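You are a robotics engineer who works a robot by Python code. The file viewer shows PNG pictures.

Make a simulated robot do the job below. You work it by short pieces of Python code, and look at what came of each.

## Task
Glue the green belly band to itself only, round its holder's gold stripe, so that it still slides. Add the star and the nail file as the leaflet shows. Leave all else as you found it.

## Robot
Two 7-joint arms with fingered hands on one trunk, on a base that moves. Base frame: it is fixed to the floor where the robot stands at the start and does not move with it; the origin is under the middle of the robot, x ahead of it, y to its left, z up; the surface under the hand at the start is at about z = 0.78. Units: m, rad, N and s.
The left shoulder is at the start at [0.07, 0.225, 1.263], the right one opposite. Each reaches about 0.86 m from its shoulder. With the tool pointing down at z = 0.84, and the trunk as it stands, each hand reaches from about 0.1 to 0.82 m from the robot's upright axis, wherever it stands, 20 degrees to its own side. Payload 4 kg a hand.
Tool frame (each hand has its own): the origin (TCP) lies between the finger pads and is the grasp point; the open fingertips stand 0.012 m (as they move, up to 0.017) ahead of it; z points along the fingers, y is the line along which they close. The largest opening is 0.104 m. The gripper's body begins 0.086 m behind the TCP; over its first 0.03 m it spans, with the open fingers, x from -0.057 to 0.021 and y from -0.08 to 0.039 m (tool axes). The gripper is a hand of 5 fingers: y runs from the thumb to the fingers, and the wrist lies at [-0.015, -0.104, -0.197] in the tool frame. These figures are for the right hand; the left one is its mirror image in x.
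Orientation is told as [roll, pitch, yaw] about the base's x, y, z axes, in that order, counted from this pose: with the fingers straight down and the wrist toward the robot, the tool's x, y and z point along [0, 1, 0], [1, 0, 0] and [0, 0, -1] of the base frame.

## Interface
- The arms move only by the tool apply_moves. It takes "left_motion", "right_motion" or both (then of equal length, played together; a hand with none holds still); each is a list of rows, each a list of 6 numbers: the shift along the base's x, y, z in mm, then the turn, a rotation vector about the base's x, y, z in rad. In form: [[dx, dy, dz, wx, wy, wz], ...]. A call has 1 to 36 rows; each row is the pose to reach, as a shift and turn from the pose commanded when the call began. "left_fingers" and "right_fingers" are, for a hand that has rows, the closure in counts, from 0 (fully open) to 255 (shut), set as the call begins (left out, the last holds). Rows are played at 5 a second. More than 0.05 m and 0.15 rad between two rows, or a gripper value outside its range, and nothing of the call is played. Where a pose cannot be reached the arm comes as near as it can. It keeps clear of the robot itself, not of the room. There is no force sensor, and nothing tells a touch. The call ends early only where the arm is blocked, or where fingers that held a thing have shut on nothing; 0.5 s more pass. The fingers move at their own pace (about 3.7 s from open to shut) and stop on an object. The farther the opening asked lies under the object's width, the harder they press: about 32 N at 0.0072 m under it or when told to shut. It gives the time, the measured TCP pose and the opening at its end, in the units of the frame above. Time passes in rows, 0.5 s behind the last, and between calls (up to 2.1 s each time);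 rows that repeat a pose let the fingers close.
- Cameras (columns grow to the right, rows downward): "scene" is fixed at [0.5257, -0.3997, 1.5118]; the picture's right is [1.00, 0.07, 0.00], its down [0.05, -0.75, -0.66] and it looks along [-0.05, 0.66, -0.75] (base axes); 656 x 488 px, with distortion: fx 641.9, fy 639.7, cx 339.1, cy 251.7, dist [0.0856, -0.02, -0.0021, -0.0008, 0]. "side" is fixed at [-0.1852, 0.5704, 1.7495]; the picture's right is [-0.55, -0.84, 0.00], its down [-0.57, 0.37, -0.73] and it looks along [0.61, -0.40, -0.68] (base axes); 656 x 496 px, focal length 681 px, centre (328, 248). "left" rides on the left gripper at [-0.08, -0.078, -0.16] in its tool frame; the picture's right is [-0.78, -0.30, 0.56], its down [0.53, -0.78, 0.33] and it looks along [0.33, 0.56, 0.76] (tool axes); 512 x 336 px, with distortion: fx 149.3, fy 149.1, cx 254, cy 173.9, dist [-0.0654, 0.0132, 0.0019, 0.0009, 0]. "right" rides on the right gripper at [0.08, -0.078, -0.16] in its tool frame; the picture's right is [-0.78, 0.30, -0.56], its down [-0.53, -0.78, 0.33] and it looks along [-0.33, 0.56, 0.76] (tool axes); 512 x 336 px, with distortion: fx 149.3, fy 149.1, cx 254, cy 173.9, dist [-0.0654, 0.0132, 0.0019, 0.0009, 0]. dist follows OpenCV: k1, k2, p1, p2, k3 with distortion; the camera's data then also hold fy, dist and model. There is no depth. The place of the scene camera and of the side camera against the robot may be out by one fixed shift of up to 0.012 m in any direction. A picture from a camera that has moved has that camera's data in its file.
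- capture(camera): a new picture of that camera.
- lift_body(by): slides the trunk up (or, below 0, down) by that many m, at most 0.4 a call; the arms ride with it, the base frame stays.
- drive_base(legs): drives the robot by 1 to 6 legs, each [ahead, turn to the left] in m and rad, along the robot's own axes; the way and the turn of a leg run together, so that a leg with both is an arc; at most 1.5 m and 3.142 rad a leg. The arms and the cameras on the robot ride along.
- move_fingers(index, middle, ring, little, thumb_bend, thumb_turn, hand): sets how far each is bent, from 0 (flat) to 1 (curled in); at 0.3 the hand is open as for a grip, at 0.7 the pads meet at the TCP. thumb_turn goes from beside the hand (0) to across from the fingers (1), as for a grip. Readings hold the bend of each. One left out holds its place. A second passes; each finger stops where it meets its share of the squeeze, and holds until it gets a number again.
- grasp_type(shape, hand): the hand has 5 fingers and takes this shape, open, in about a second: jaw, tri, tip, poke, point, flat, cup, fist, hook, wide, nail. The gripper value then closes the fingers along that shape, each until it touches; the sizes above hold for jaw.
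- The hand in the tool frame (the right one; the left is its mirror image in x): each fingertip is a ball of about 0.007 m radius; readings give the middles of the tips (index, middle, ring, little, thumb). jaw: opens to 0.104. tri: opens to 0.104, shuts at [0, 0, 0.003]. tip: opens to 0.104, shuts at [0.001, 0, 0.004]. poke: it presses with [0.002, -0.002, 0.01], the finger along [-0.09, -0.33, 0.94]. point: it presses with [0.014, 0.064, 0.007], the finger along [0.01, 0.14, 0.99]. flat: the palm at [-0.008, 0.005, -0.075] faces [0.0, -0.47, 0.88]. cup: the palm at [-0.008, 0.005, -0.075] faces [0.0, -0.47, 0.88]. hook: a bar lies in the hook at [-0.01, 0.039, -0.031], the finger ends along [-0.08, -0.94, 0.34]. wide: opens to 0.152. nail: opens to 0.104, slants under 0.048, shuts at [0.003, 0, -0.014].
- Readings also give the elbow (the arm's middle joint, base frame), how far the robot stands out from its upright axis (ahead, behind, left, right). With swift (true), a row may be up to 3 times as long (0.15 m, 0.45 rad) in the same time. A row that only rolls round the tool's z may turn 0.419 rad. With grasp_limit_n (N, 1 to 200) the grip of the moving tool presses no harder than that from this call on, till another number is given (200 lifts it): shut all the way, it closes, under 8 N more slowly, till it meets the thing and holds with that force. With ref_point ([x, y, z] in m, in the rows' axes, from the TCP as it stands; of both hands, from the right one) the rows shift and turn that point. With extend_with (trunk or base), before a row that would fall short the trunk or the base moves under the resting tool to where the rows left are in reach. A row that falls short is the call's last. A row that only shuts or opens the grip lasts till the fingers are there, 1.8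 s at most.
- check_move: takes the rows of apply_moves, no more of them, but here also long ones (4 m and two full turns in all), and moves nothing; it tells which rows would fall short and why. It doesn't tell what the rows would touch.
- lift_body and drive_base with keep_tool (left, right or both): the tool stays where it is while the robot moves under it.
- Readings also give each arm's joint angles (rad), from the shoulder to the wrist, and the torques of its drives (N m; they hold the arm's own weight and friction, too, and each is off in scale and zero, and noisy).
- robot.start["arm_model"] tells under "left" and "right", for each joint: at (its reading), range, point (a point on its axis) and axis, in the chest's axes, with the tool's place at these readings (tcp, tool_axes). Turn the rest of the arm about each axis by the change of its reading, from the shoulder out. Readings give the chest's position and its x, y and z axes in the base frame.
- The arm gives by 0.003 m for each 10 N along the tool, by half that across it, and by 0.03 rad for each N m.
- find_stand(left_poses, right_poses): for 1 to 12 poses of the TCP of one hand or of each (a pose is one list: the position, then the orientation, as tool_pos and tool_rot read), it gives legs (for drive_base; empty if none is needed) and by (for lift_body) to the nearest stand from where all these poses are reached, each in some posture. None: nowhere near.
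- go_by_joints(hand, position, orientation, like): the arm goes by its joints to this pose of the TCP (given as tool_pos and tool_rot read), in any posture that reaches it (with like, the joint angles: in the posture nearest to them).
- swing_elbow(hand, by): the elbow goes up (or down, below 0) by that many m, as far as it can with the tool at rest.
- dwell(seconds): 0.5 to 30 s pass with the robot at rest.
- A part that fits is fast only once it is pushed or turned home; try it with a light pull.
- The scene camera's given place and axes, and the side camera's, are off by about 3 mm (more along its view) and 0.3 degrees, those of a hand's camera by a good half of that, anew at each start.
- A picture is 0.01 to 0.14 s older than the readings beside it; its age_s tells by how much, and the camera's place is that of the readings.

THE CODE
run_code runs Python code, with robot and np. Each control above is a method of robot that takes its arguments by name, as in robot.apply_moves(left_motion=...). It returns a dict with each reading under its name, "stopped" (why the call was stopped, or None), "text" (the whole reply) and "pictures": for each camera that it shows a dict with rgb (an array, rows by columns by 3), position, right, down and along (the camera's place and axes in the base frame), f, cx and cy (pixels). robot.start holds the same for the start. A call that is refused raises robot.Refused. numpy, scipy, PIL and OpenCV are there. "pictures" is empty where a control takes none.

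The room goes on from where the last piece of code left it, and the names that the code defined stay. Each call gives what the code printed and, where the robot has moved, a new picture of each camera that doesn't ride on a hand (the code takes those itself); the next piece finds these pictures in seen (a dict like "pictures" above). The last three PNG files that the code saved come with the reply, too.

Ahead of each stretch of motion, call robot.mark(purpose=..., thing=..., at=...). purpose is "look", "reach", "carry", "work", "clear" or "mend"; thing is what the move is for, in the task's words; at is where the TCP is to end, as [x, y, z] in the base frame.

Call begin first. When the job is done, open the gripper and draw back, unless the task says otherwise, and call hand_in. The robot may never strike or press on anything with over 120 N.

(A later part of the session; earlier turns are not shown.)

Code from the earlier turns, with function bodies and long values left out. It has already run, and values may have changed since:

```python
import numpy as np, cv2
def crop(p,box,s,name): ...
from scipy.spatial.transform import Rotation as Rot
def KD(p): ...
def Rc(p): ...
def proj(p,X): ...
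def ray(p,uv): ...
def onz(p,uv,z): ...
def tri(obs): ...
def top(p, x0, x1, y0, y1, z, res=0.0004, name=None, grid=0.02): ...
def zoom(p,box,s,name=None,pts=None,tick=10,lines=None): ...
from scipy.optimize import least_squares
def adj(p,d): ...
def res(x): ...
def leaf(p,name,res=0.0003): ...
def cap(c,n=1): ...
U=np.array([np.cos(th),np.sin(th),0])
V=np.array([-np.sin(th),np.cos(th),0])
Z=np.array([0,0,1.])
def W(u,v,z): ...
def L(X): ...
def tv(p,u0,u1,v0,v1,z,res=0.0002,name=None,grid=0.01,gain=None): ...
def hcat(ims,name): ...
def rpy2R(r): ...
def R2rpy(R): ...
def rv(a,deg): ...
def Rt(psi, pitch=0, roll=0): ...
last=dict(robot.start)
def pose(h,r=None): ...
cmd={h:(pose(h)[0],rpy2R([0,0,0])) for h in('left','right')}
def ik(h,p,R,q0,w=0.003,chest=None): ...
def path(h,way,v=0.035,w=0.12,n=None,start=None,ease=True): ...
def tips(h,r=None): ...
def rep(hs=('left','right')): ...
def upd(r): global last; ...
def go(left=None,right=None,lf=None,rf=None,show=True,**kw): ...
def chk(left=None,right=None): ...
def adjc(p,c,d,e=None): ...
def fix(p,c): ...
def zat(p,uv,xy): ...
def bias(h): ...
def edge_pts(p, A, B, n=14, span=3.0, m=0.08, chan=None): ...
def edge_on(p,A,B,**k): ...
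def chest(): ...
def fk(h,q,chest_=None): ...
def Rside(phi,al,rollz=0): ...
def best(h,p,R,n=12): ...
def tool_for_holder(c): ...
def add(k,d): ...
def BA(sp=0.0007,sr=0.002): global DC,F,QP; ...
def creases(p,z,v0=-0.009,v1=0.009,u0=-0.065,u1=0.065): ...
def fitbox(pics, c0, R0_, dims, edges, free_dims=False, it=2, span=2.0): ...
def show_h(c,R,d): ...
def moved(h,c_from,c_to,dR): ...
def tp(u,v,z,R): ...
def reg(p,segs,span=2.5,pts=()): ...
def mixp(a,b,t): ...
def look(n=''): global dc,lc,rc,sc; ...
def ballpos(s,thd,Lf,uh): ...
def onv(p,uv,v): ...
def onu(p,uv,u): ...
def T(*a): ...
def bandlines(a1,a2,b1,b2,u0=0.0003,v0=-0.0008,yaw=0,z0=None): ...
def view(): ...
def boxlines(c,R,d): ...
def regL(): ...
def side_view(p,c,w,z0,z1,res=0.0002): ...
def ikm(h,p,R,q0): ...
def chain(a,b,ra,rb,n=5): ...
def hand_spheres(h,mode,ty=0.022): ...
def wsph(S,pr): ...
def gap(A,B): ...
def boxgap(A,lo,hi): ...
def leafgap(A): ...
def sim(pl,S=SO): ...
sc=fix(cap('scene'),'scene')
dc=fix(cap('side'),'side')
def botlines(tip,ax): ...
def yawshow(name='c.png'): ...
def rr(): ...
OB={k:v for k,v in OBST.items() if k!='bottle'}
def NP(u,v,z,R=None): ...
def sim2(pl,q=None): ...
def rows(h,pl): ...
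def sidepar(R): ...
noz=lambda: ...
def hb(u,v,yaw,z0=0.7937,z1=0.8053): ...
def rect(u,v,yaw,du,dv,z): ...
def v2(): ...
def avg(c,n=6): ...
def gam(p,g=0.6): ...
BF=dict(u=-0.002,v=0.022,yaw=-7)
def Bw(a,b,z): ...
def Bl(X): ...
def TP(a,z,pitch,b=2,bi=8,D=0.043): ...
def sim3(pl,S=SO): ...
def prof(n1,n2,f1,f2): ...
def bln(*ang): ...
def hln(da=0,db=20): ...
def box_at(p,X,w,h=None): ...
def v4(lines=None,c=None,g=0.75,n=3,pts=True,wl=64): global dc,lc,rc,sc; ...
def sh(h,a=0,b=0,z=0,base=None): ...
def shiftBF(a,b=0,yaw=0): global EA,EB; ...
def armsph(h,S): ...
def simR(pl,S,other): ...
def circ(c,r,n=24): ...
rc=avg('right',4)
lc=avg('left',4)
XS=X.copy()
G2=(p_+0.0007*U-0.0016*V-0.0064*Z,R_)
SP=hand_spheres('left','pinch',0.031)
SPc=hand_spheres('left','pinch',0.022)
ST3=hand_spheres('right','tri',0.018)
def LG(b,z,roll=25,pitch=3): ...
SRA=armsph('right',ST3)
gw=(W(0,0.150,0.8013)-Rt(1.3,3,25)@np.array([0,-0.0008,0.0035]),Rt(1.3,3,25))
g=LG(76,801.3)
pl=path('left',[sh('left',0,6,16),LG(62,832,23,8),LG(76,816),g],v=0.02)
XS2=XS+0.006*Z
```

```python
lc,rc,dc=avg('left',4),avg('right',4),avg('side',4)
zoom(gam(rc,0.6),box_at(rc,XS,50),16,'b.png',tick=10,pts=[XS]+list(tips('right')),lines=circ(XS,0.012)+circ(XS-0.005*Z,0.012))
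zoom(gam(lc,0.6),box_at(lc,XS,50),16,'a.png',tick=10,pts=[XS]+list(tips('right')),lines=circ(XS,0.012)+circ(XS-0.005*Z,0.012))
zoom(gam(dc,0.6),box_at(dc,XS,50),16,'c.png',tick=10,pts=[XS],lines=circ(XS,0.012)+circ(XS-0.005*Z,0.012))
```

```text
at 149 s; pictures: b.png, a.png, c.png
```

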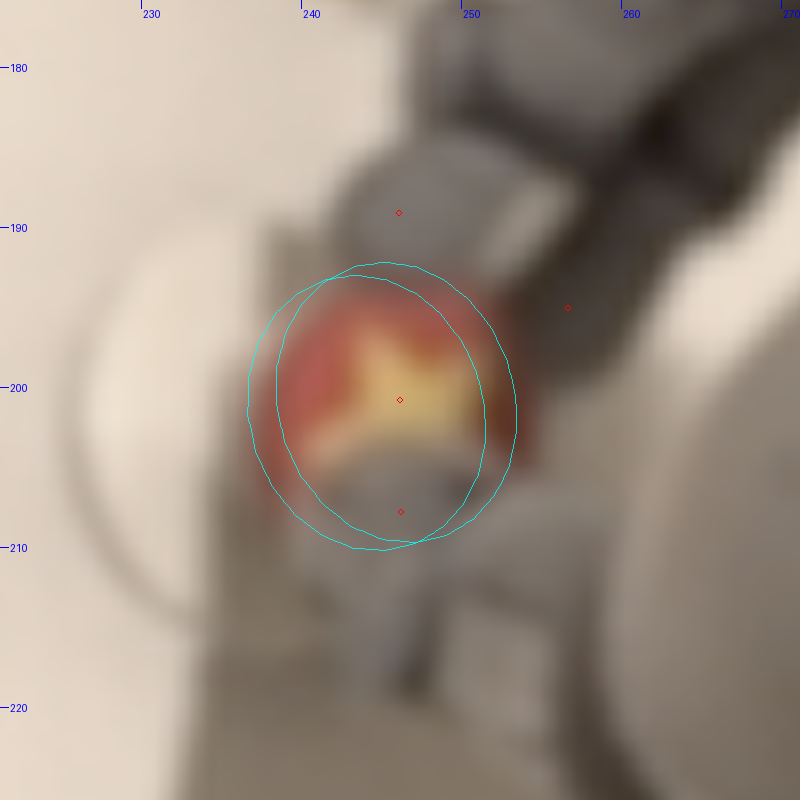

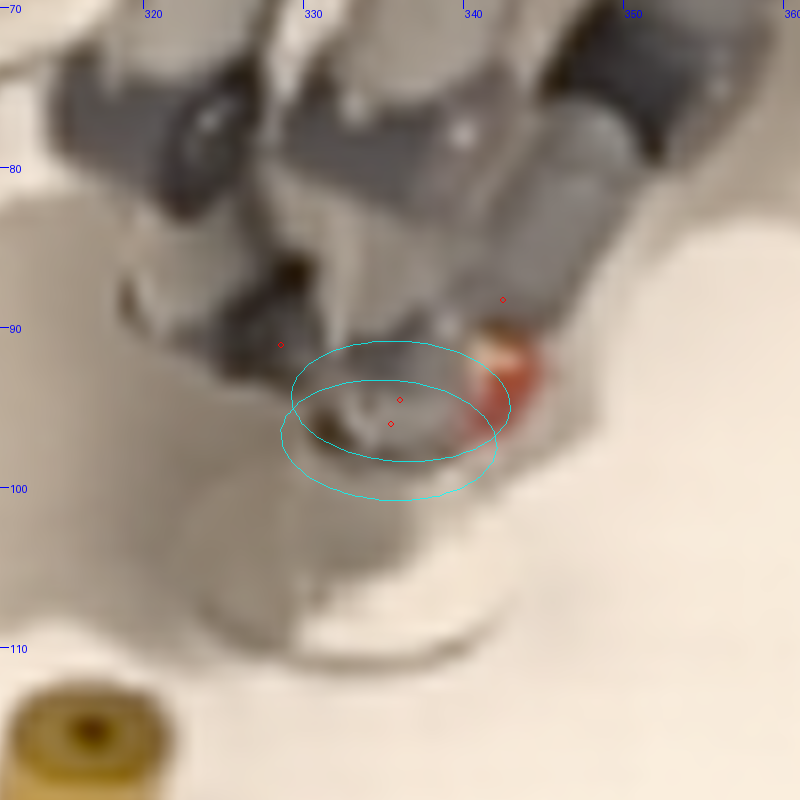

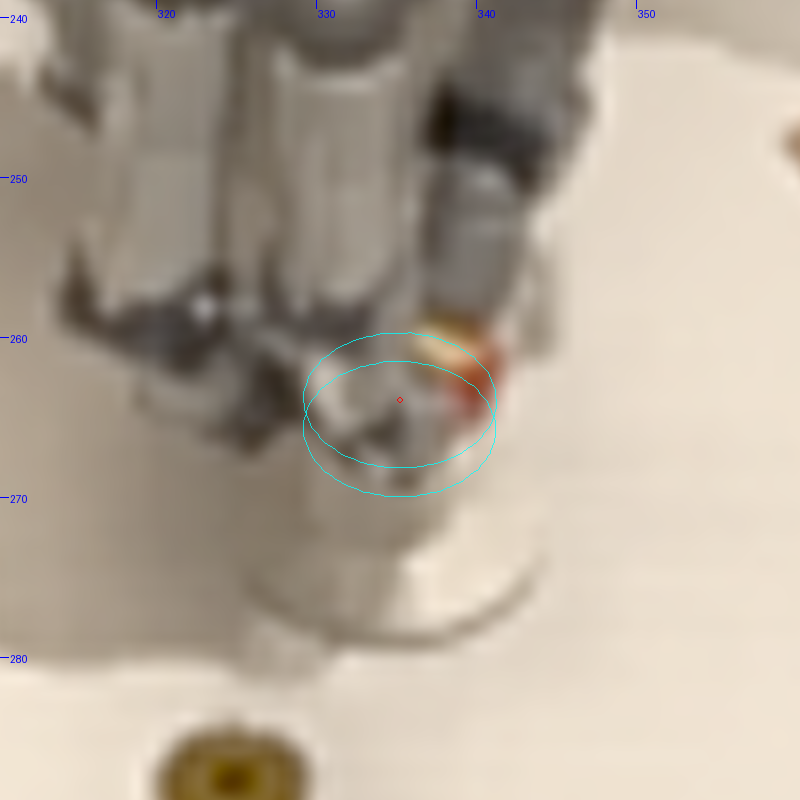

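```python
robot.mark(purpose='mend',thing='star',at=[float(x) for x in G2[0]-0.002*Z])
go(left=[sh('left',-0.8,0,1),sh('left',-1.5,0,2)],right=[sh('right',0,0,-2),sh('right',0,0,-4)],lf=158,show=False)
G3=(G2[0]-0.002*Z-0.002*V,G2[1])
go(left=[cmd['left']],right=[cmd['right']]*3+path('right',[G3],n=2,ease=False),lf=255,rf=168,grasp_limit_n=6)
lc,rc=avg('left',3),avg('right',3)
zoom(gam(rc,0.6),box_at(rc,XS,50),16,'b.png',tick=10,pts=[XS]+list(tips('right')),lines=circ(XS,0.012)+circ(XS-0.005*Z,0.012))
zoom(gam(lc,0.7),(215,70,365,260),5.5,'a.png',tick=10,pts=list(tips('left')),lines=hln()+circ(XS,0.012))
print(L(tips('right')[[0,1,4]])*1000,Bl(tips('left')[[0,4]]))
```

```text
t 151.8 stopped None chest [0.0004, 0.0002, 1.263]
left uvz [ 11.4  99.1 805.7] err mm [ 0.9 -1.  -0.7] rot err [-0.002 -0.003 -0.   ] w 0.028 tip [0.58, 1.0, 1.0, 1.0, 0.59, 1.0]
  q [0.25, 0.428, -0.737, 1.778, 0.428, -0.946, 0.782] tau [9.07, 1.17, 2.87, 5.87, -0.11, 0.8, -0.12] elbow [0.0227, 0.383, 0.97]
  tips [[0.0001, 0.0215, 0.0043], [0.0091, -0.003, -0.0579], [0.0249, -0.0053, -0.0657], [0.0366, -0.0068, -0.07], [-0.0007, -0.0207, 0.0027]]
right uvz [ 124.5 -127.8  808.1] err mm [-1.6  1.6 -1.9] rot err [-0.002 -0.005  0.001] w 0.0366 tri [0.56, 0.56, 0.95, 0.96, 0.55, 1.0]
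  q [0.85, 0.485, -0.904, 0.911, 1.567, -1.258, -1.463] tau [12.64, 2.54, 5.84, 3.14, 0.72, 0.03, 0.01] elbow [0.4127, -0.2297, 1.0758]
  tips [[0.0087, 0.0249, 0.0039], [-0.0083, 0.0245, 0.0035], [-0.0256, -0.0067, -0.0551], [-0.0379, -0.0079, -0.0618], [0.0003, -0.0264, 0.0025]]
[[ 115.7977 -102.9483  804.0657]
 [ 132.7962 -103.3369  804.5353]
 [ 124.2206 -154.2374  805.7044]] [[ 21.7574  74.8875 800.802 ]
 [-20.3194  74.8343 804.4869]]
at 152 s; pictures: scene, side, b.png, a.png
```

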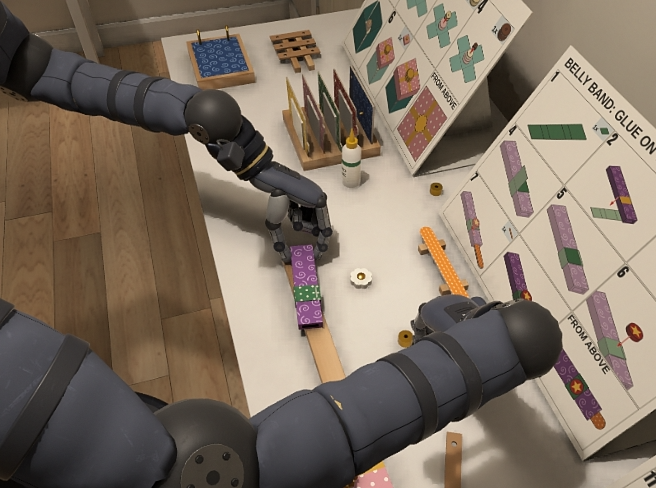

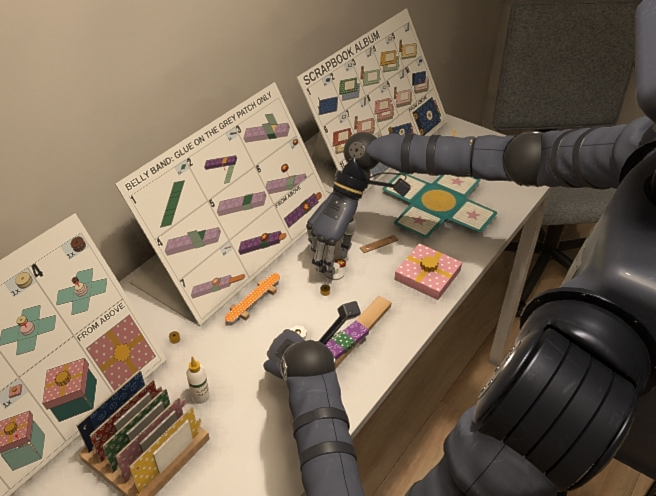

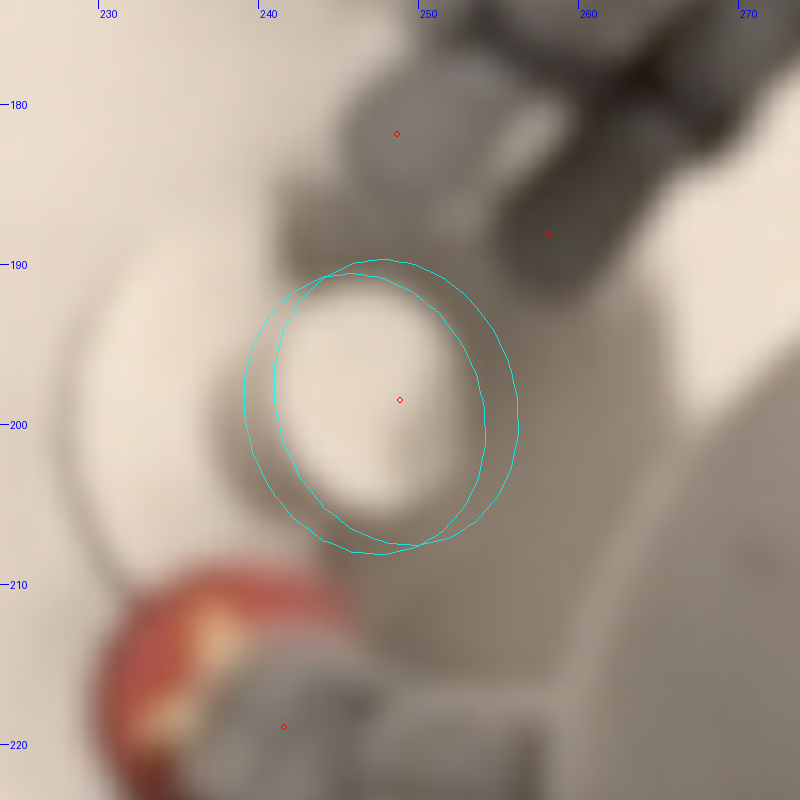

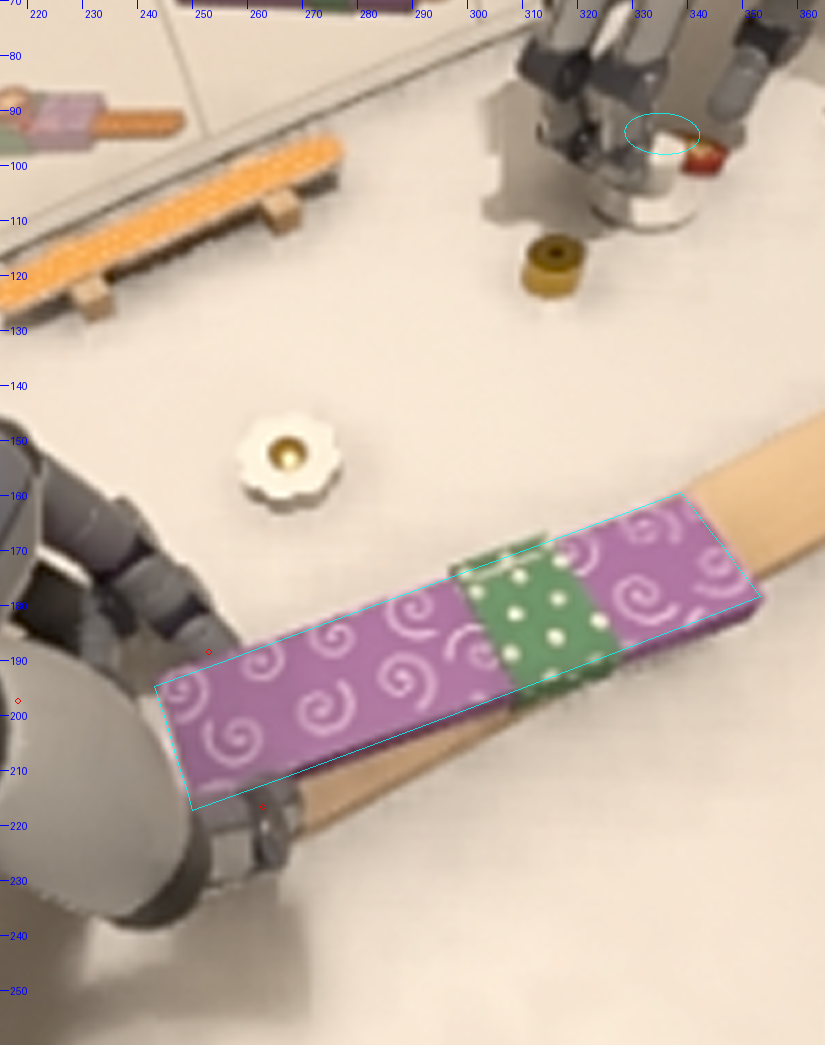

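```python
dc=avg('side',4)
Y=W(0.127,-0.151,0.787)
hcat([zoom(gam(p,0.7),box_at(p,Y,40),14,None,tick=5,pts=[Y],lines=circ(Y,0.012)+circ(W(0.1242,-0.1254,0.783),0.02)) for p in(lc,rc,dc)],'a.png')
hcat([zoom(gam(p,0.7),box_at(p,Y,40),14,None,tick=5) for p in(lc,rc,dc)],'b.png')
```

```text
at 152 s; pictures: a.png, b.png
```

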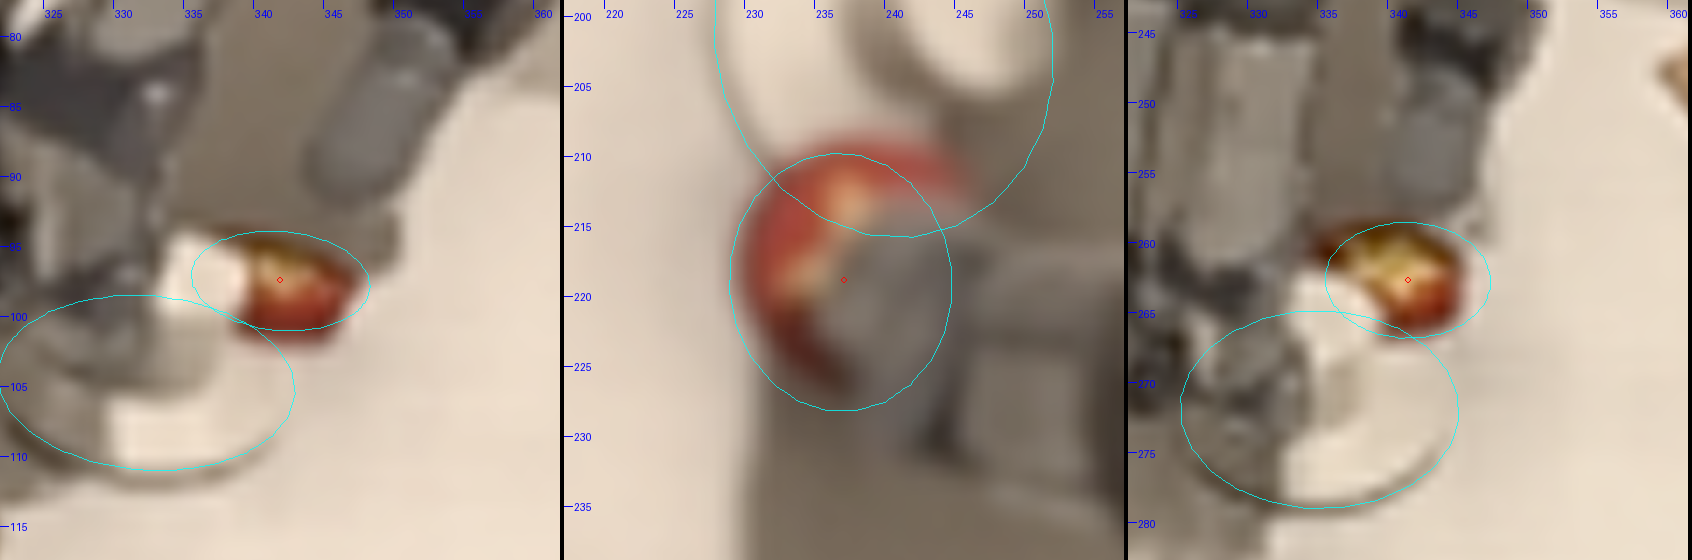

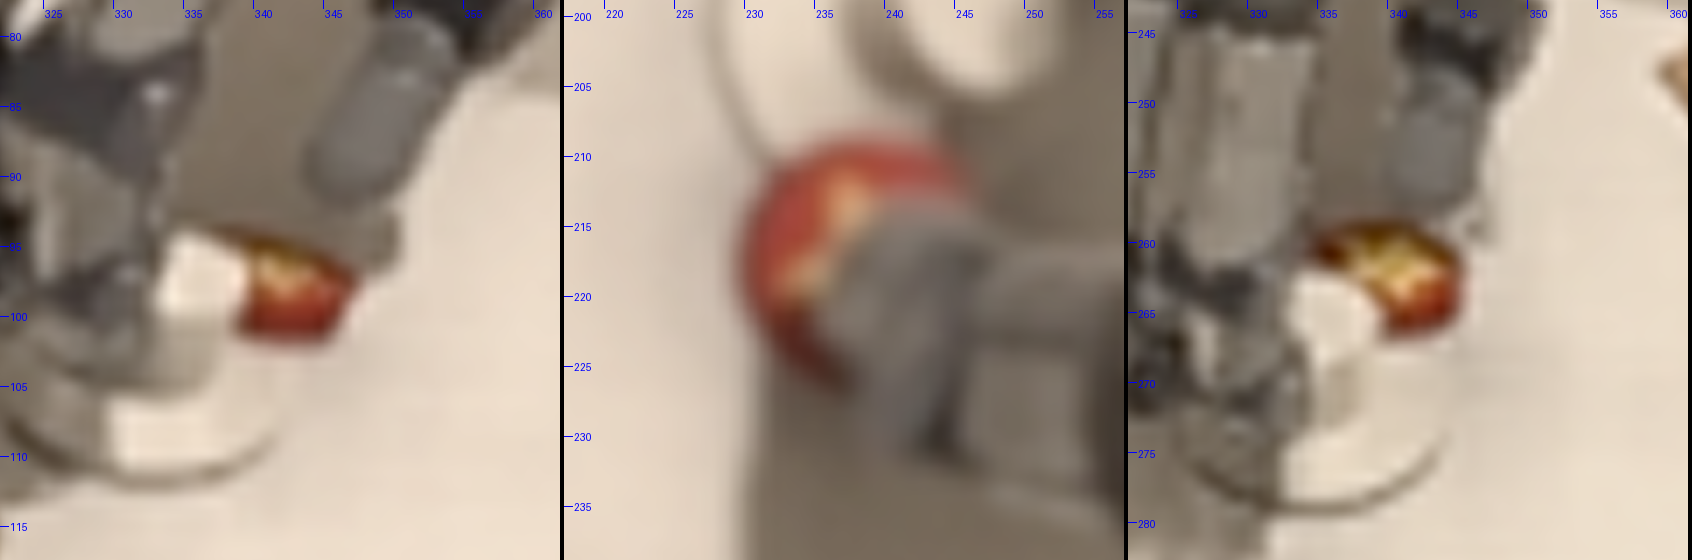

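```python
Y=W(0.129,-0.148,0.789)
H3=(Y+0.042*Z-0.004*U,Rt(8))
pr=path('right',[sh('right',0,0,14),(Y+0.042*Z+0.008*V,Rt(65)),H3],v=0.015,w=0.135)
c0=Bw(0.3,0,800); c1=W(0,0.073,0.8)
lw=moved('left',c0,c1,rv(Z,8.8))
pl=path('left',[sh('left',0,0,4),(lw[0]+0.004*Z,lw[1]),(lw[0]-0.0003*Z,lw[1])],v=0.007)
print(len(pl),len(pr)); simR(pr[::3],hand_spheres('right','tri',0.026),armsph('left',SPc))
robot.mark(purpose='mend',thing='star',at=[float(x) for x in Y+0.004*Z])
go(left=pl,right=pr,rf=155)
BF.update(u=0,v=0.073,yaw=0); shiftBF(0)
lc,rc,sc,dc=[avg(k,3) for k in('left','right','scene','side')]
hcat([zoom(gam(p,0.7),box_at(p,Y,40),11,None,tick=5,pts=[Y]) for p in(lc,rc,dc,sc)],'a.png')
zoom(gam(lc,0.7),(215,140,385,260),5.5,'b.png',tick=10,pts=list(tips('left')),lines=hln()+bln(90,90,90,90))
zoom(sc,(240,190,350,325),7,'c.png',tick=10,lines=hln())
```

```text
12 15
[ 126. -129.  813.] [ 0.86  0.49 -0.9   0.91  1.57 -1.27 -1.46] 0.0 L 178.2 [20.6, 101.6, 63.3, 1.2, 114.7, 19.6] 81.4
[ 128. -134.  829.] [ 0.8   0.57 -0.87  1.1   1.52 -1.15 -1.17] 0.0 L 187.3 [36.5, 117.0, 61.7, 11.6, 127.0, 34.0] 84.1
[ 128. -142.  831.] [ 0.7   0.66 -0.84  1.3   1.31 -0.96 -0.7 ] 0.1 L 204.5 [38.2, 131.8, 51.7, 13.0, 141.7, 43.3] 82.9
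[ 127. -146.  831.] [ 0.58  0.66 -0.75  1.47  0.93 -0.91 -0.14] 0.1 L 189.7 [38.2, 142.7, 42.4, 13.5, 154.1, 51.7] 88.5
[ 125. -148.  831.] [ 0.47  0.59 -0.65  1.58  0.53 -1.03  0.35] 0.1 L 160.9 [38.2, 136.1, 36.9, 15.1, 164.6, 60.9] 89.9
t 155.1 stopped None chest [0.0008, -0.0006, 1.2607]
left uvz [ -1.4 149.3 805.8] err mm [ 0.1 -1.2 -0.3] rot err [-0.    -0.003 -0.004] w 0.028 tip [0.58, 1.0, 1.0, 1.0, 0.59, 1.0]
  q [0.12, 0.508, -0.635, 1.89, 0.346, -0.949, 0.899] tau [7.63, 3.14, 2.8, 5.66, -0.11, 0.84, -0.08] elbow [-0.0226, 0.3927, 0.9709]
  tips [[0.0001, 0.0215, 0.0043], [0.0095, -0.0019, -0.0587], [0.0249, -0.0053, -0.0657], [0.0366, -0.0068, -0.07], [-0.0007, -0.0207, 0.0027]]
right uvz [ 123.7 -148.2  829.1] err mm [-1.3 -0.2 -1.9] rot err [ 0.005 -0.002 -0.001] w 0.0401 tri [0.54, 0.55, 0.95, 0.96, 0.54, 1.0]
  q [0.548, 0.654, -0.805, 1.6, 0.485, -1.016, 0.595] tau [10.07, 3.17, 6.92, 3.75, -0.25, 0.5, -0.04] elbow [0.3601, -0.309, 1.0377]
  tips [[0.0085, 0.028, 0.0043], [-0.0083, 0.0267, 0.0041], [-0.0256, -0.0067, -0.0551], [-0.0379, -0.0079, -0.0618], [0.0005, -0.0285, 0.0031]]
at 155 s; pictures: scene, side, a.png, b.png, c.png
```

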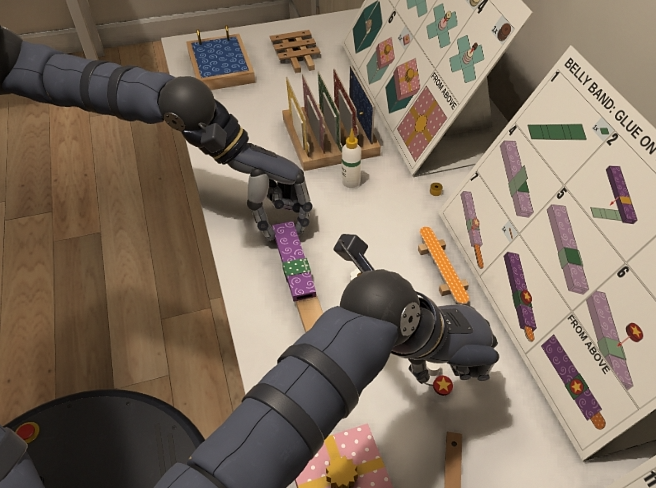

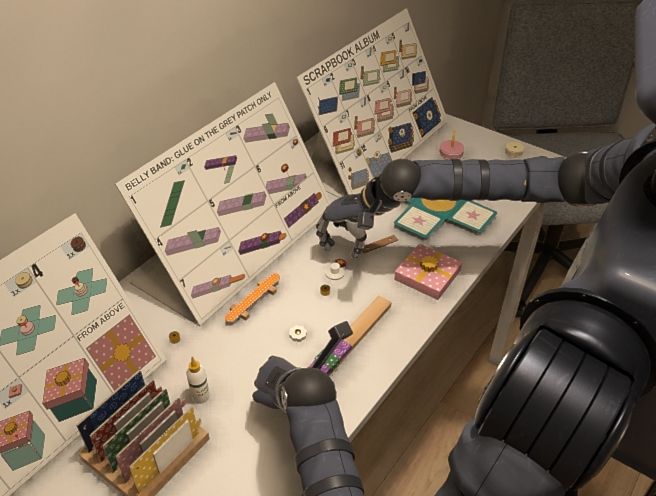

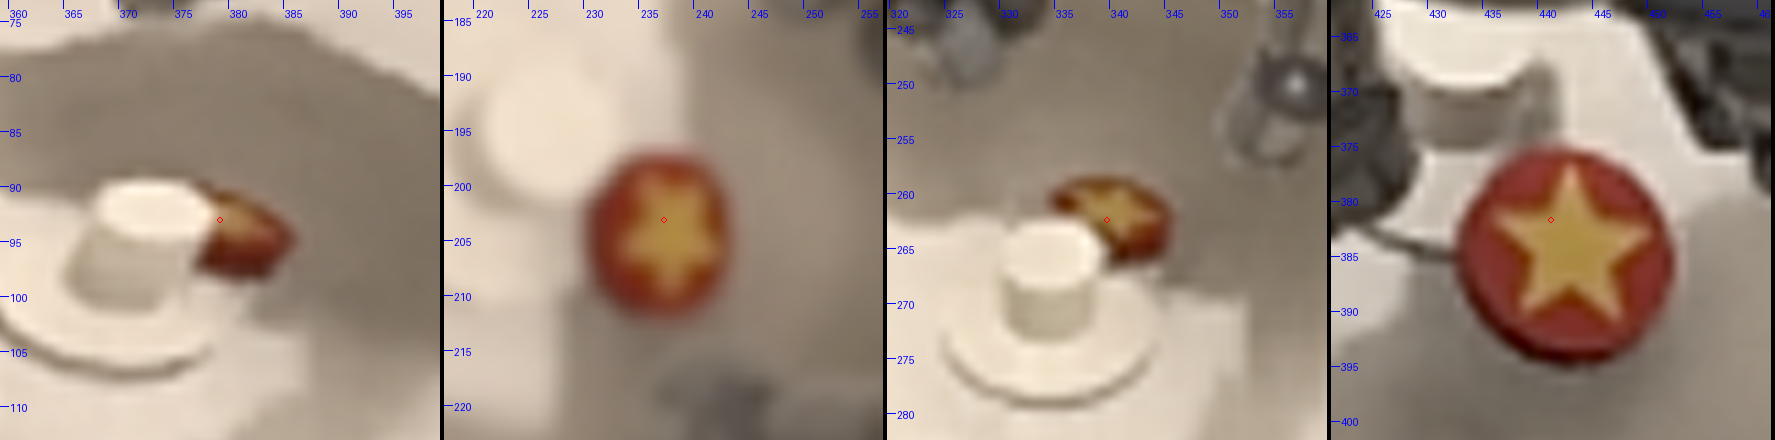

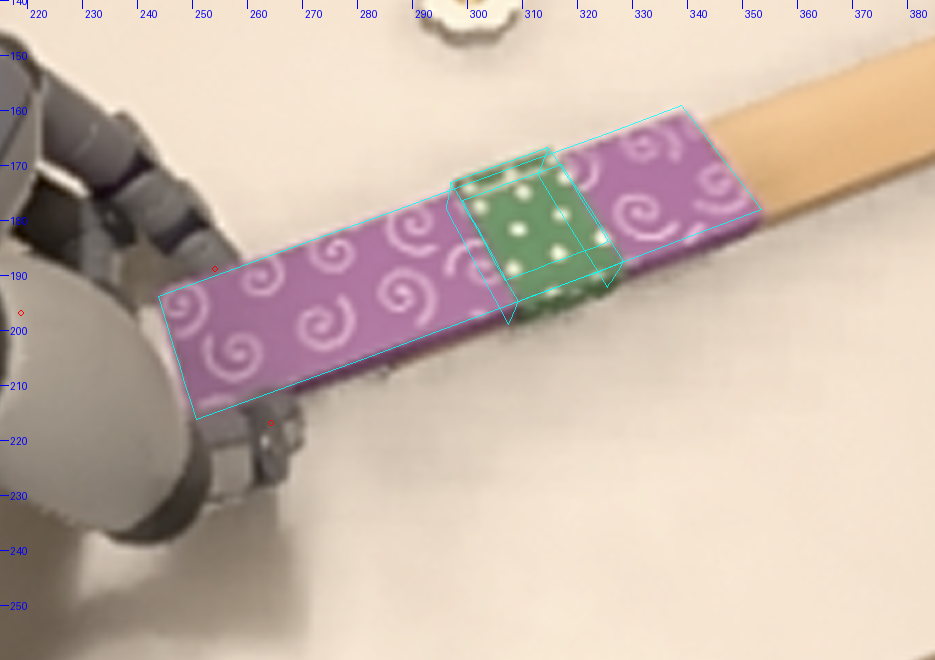

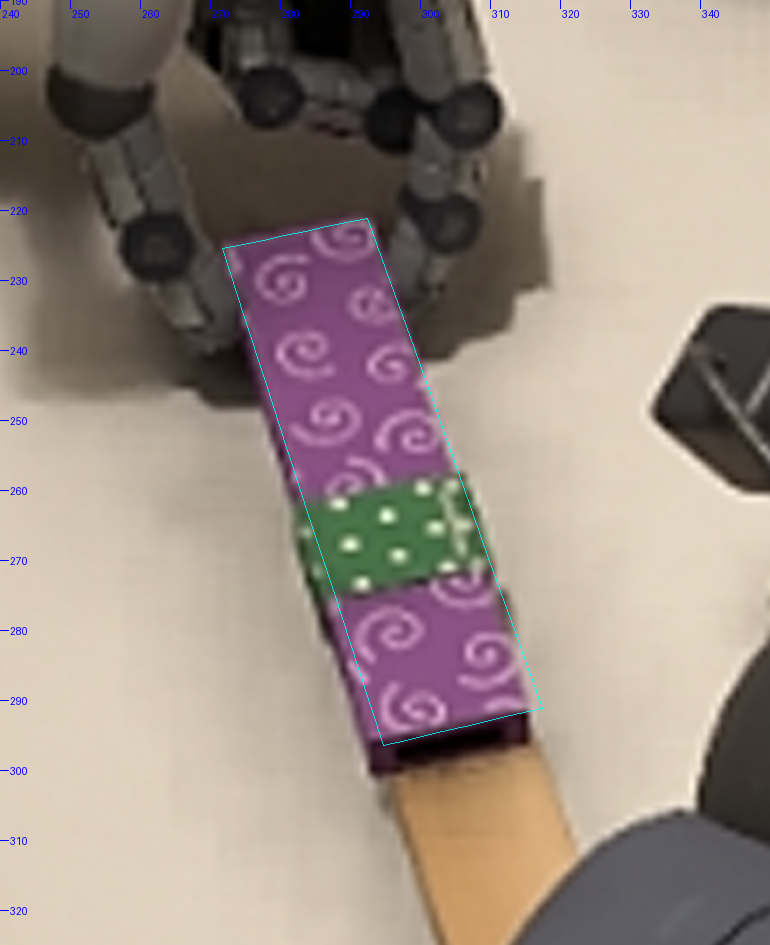

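```python
shiftBF(-1.5,0,-1.2)
Yc=T((sc,(443,384.5)),(rc,(238,204.3)),(dc,(340.3,261.7)),(lc,(380.3,92.7)))
T((rc,(238,204.3)),(lc,(380.3,92.7))); T((sc,(443,384.5)),(dc,(340.3,261.7)))
sp=np.array([(442.9,376.2),(435.2,381.6),(438.3,390.7),(447.7,391.3),(450.7,382.7)])
def sframe(tu,tv_,yaw):
    Rm=Rot.from_rotvec(np.radians(tu)*U+np.radians(tv_)*V).as_matrix()@rv(Z,yaw); return Rm@U,Rm@V,Rm@Z
def slines(c,tu,tv_,yaw):
    e1,e2,n=sframe(tu,tv_,yaw); ts=np.linspace(0,2*np.pi,25)
    st=[c+(0.0101 if k%2==0 else 0.0045)*(np.cos(k*np.pi/5)*e1+np.sin(k*np.pi/5)*e2) for k in range(11)]
    return [[c-d*n+0.012*(np.cos(t)*e1+np.sin(t)*e2) for t in ts] for d in(0,0.005)]+[st]
def f(x):
    e1,e2,n=sframe(*x[:3]); P=np.array([Yc+x[3]*(np.cos(k*2*np.pi/5)*e1+np.sin(k*2*np.pi/5)*e2) for k in range(5)])
    q=proj(sc,P); return np.r_[(q-q.mean(0)-(sp-sp.mean(0))).ravel(),0.01*(x[0]-20),0.01*(x[1]-3)]
s=least_squares(f,[20,3,70,0.0101],x_scale=[1,1,1,1e-3]); print(s.x,s.fun)
hcat([zoom(gam(p,0.7),box_at(p,Yc,30),15,None,tick=5,lines=slines(Yc,*s.x[:3])) for p in(lc,rc,dc,sc)],'a.png')
hcat([zoom(gam(p,0.7),box_at(p,Yc,30),15,None,tick=5,lines=slines(Yc,24,4,s.x[2])) for p in(lc,rc,dc,sc)],'b.png')
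```

```text
[ 129.6 -151.2  787.7] [array([-0.4, -0.2]), array([ 0.7, -0.2]), array([0.1, 0.1]), array([-0.2,  0.3])]
[ 128.2 -149.7  789.4] [array([ 0. , -0.2]), array([0.1, 0.1])]
[ 130.1 -151.5  787.5] [array([ 0., -0.]), array([0., 0.])]
[18.7156 -3.9485 70.0515  0.0101] [ 0.0055  0.2047  0.0561 -0.1571 -0.076   0.04    0.082   0.1048 -0.0676
 -0.1924 -0.0128 -0.0695]
at 155 s; pictures: a.png, b.png
```

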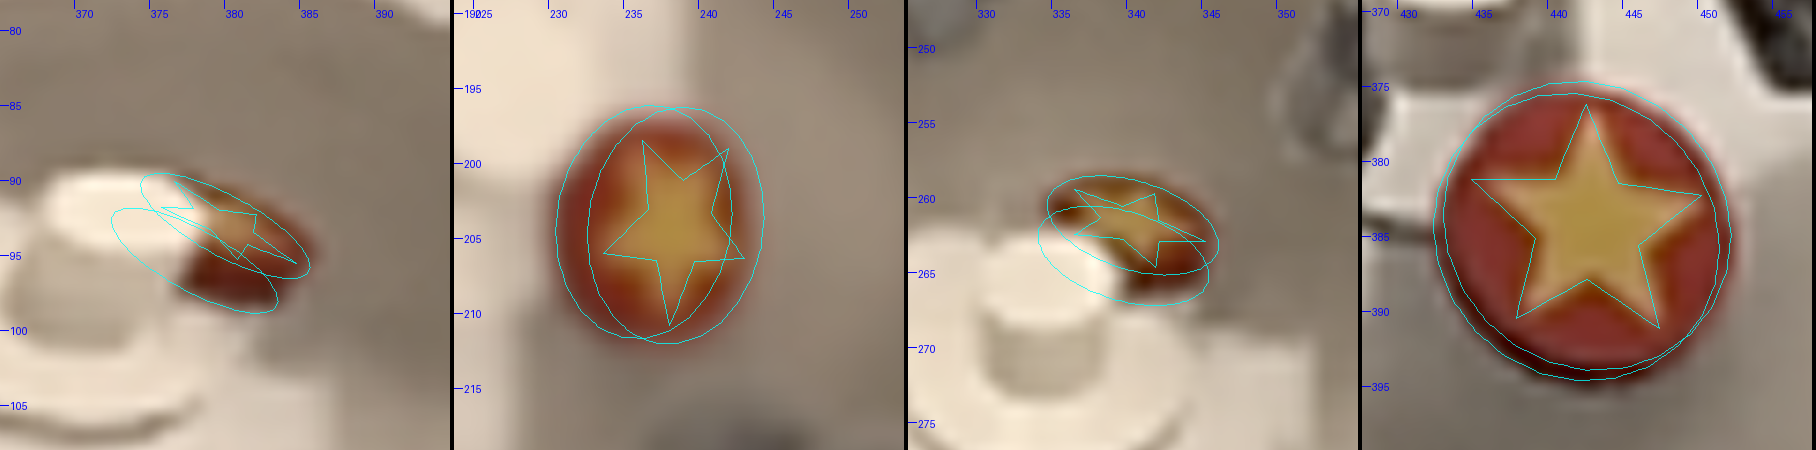

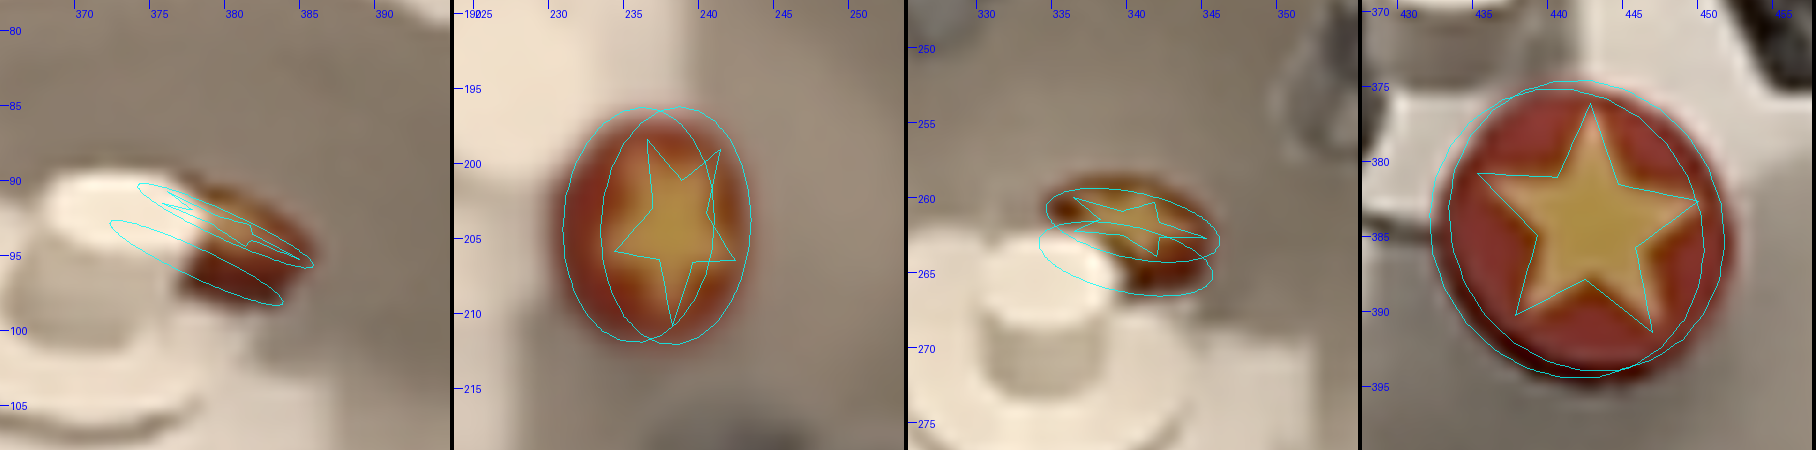

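```python
Yc=W(0.1287,-0.1503,0.7887)
upd(robot.grasp_type(shape='nail',hand='right')); print(last['right_width'],last['right_fingertips'])
Rn=Rt(3)
H4=(Yc+0.018*Z-0.003*Rn[:,0]+0.001*U,Rn)
go(right=path('right',[H4],n=7),rf=166,grasp_limit_n=5)
print(L(tips('right'))*1000)
def vs(P=None,w=50,lines=None):
    global lc,rc,sc,dc
    lc,rc,sc,dc=[avg(k,3) for k in('left','right','scene','side')]
    P=Yc if P is None else P; pts=[P]+list(tips('right')[[0,4]])
    hcat([zoom(gam(p,0.7),box_at(p,P,w),800/w,None,tick=10,pts=pts,lines=lines) for p in(lc,rc)],'a.png')
    hcat([zoom(gam(p,0.7),box_at(p,P,w*1.3),800/w/1.3,None,tick=10,pts=pts,lines=lines) for p in(dc,sc)],'b.png')
vs(w=70)
```

```text
0.0984 [[0.0016, 0.0585, 0.0017], [-0.0092, -0.0029, -0.0452], [-0.0256, -0.0067, -0.0551], [-0.0379, -0.0079, -0.0618], [-0.0002, -0.0591, 0.0017]]
t 157.9 stopped None chest [0.0008, -0.0004, 1.2607]
right uvz [ 128.4 -154.3  805.1] err mm [-1.5 -1.  -1.6] rot err [0.001 0.003 0.001] w 0.0348 nail [0.67, 0.93, 0.95, 0.96, 0.48, 1.0]
  q [0.522, 0.609, -0.796, 1.529, 0.4, -1.0, 0.67] tau [10.48, 3.43, 6.72, 3.98, -0.26, 0.53, -0.04] elbow [0.3534, -0.2951, 1.0294]
  tips [[0.0022, 0.0251, -0.0143], [-0.0093, -0.0045, -0.0468], [-0.0256, -0.0067, -0.0551], [-0.0379, -0.0079, -0.0618], [0.0014, -0.0242, -0.0146]]
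[[ 153.3759 -150.7628  819.3541]
 [ 124.4997 -163.8863  851.8902]
 [ 123.1894 -180.2961  860.162 ]
 [ 122.6611 -192.6553  866.8398]
 [ 104.1894 -154.1913  819.7511]]
at 158 s; pictures: scene, side, a.png, b.png
```

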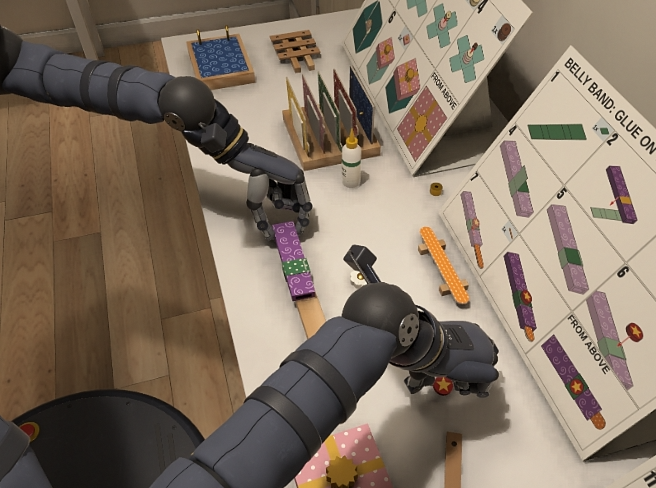

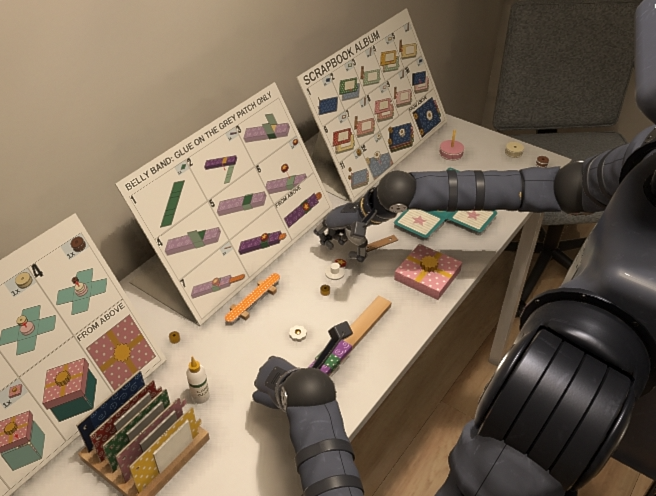

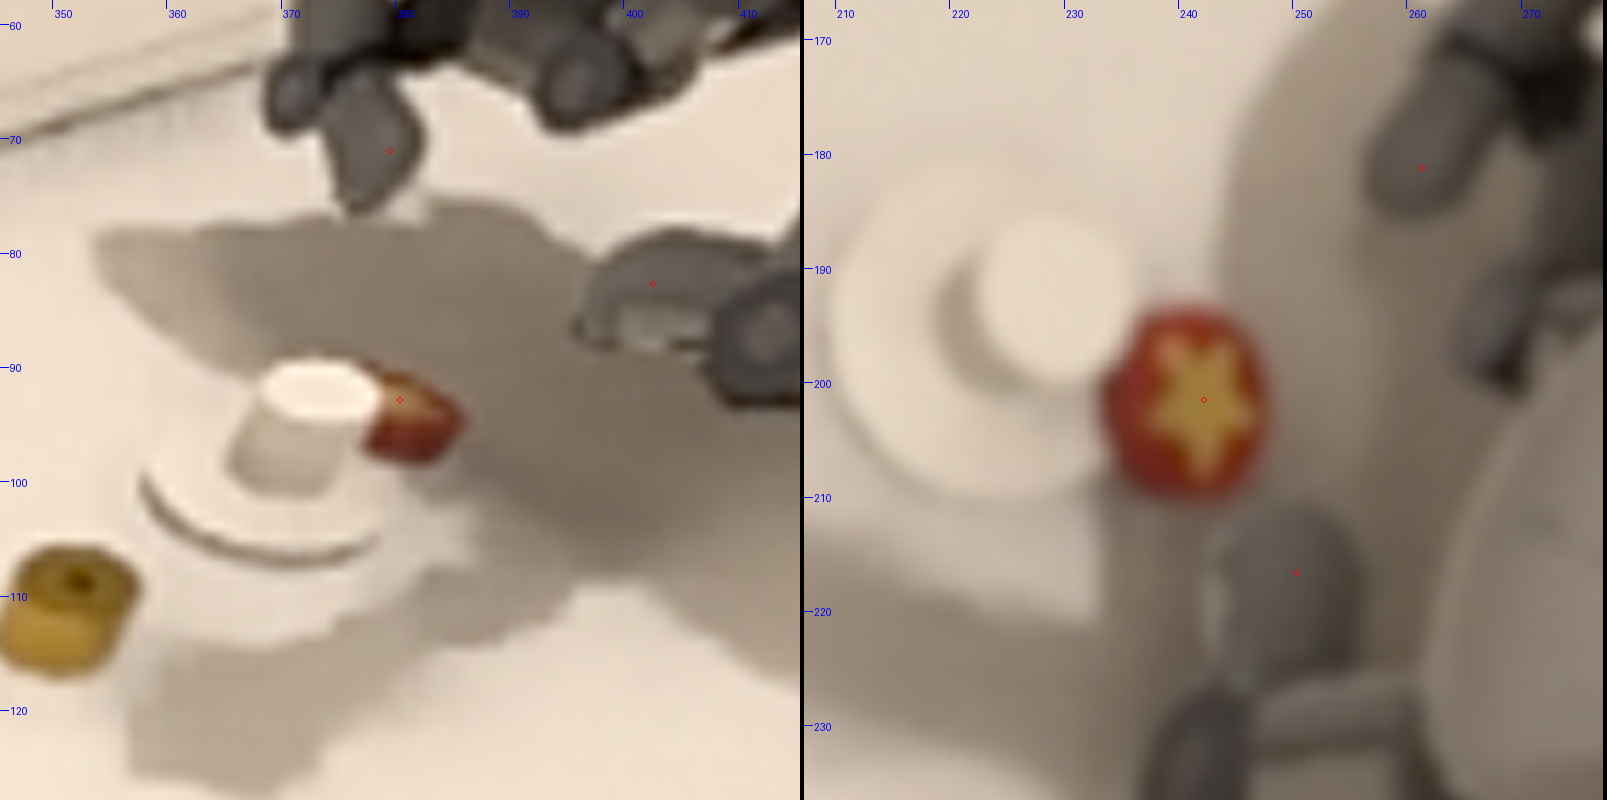

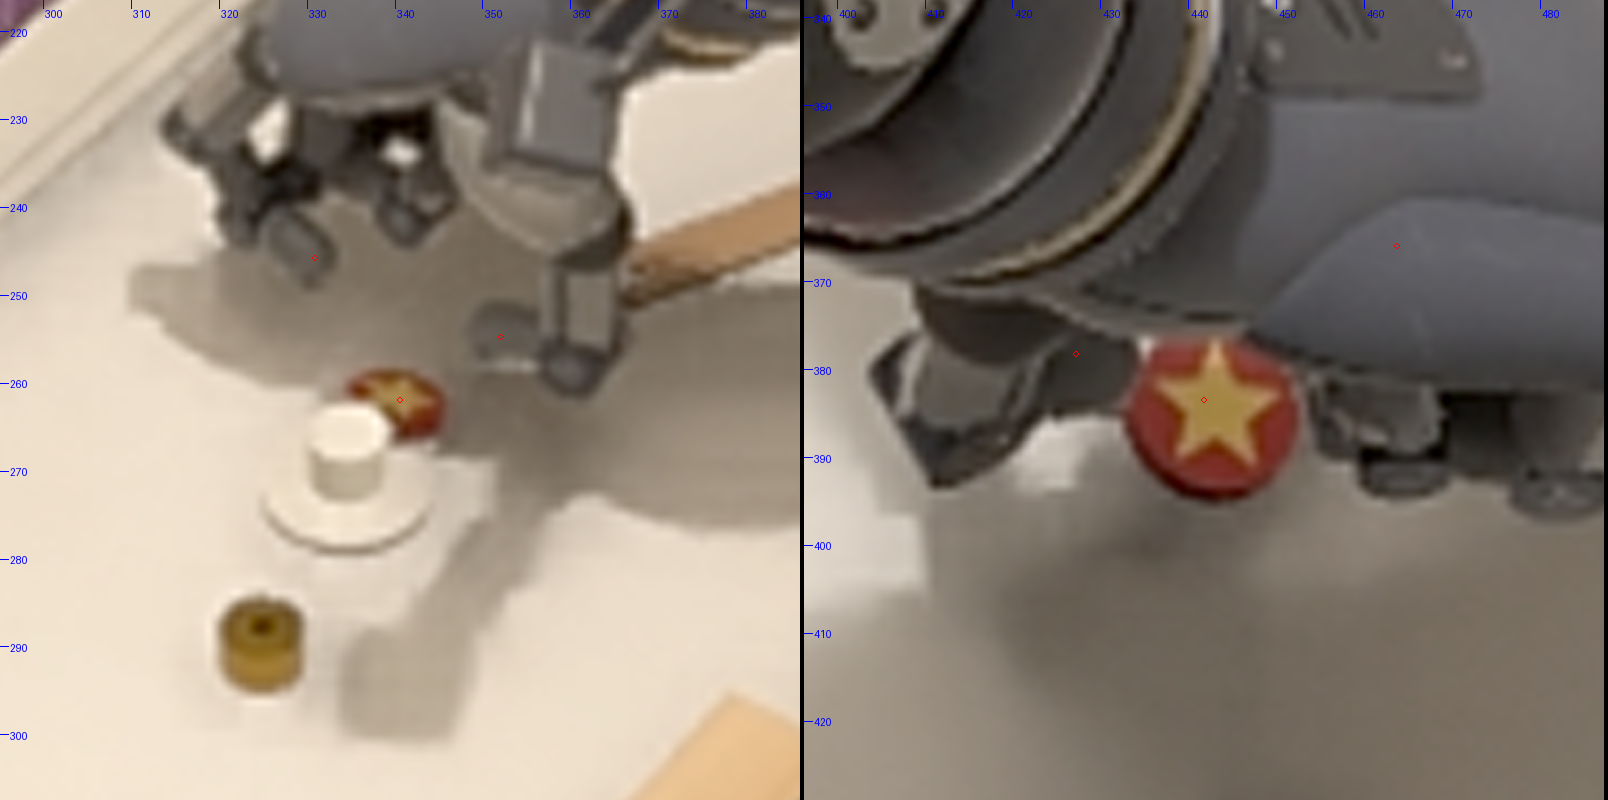

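```python
def shv(h,u=0,v=0,z=0,base=None):
    p,R=base or cmd[h]; return p+(u*U+v*V+z*Z)/1000,R
pr=path('right',[shv('right',0,1.3,-18),shv('right',0,1.5,-32.3)],v=0.008)
go(right=pr)
print(L(tips('right')[[0,4]])*1000)
vs(w=60)
```

```text
t 159.6 stopped None chest [0.0006, -0.0005, 1.2607]
right uvz [ 127.5 -150.4  775. ] err mm [-2.3  1.4  0.6] rot err [0.002 0.001 0.001] w 0.0364 nail [0.66, 0.93, 0.95, 0.96, 0.46, 1.0]
  q [0.501, 0.572, -0.806, 1.443, 0.363, -0.925, 0.668] tau [9.54, 3.14, 6.02, 3.95, -0.2, 0.58, 0.03] elbow [0.3496, -0.286, 1.0184]
  tips [[0.0008, 0.0237, -0.0139], [-0.0093, -0.0045, -0.0468], [-0.0249, -0.0071, -0.0552], [-0.0379, -0.0079, -0.0618], [0.0011, -0.0261, -0.0152]]
[[ 151.1493 -148.3677  788.9016]
 [ 101.4043 -150.7265  790.2022]]
at 160 s; pictures: scene, side, a.png, b.png
```

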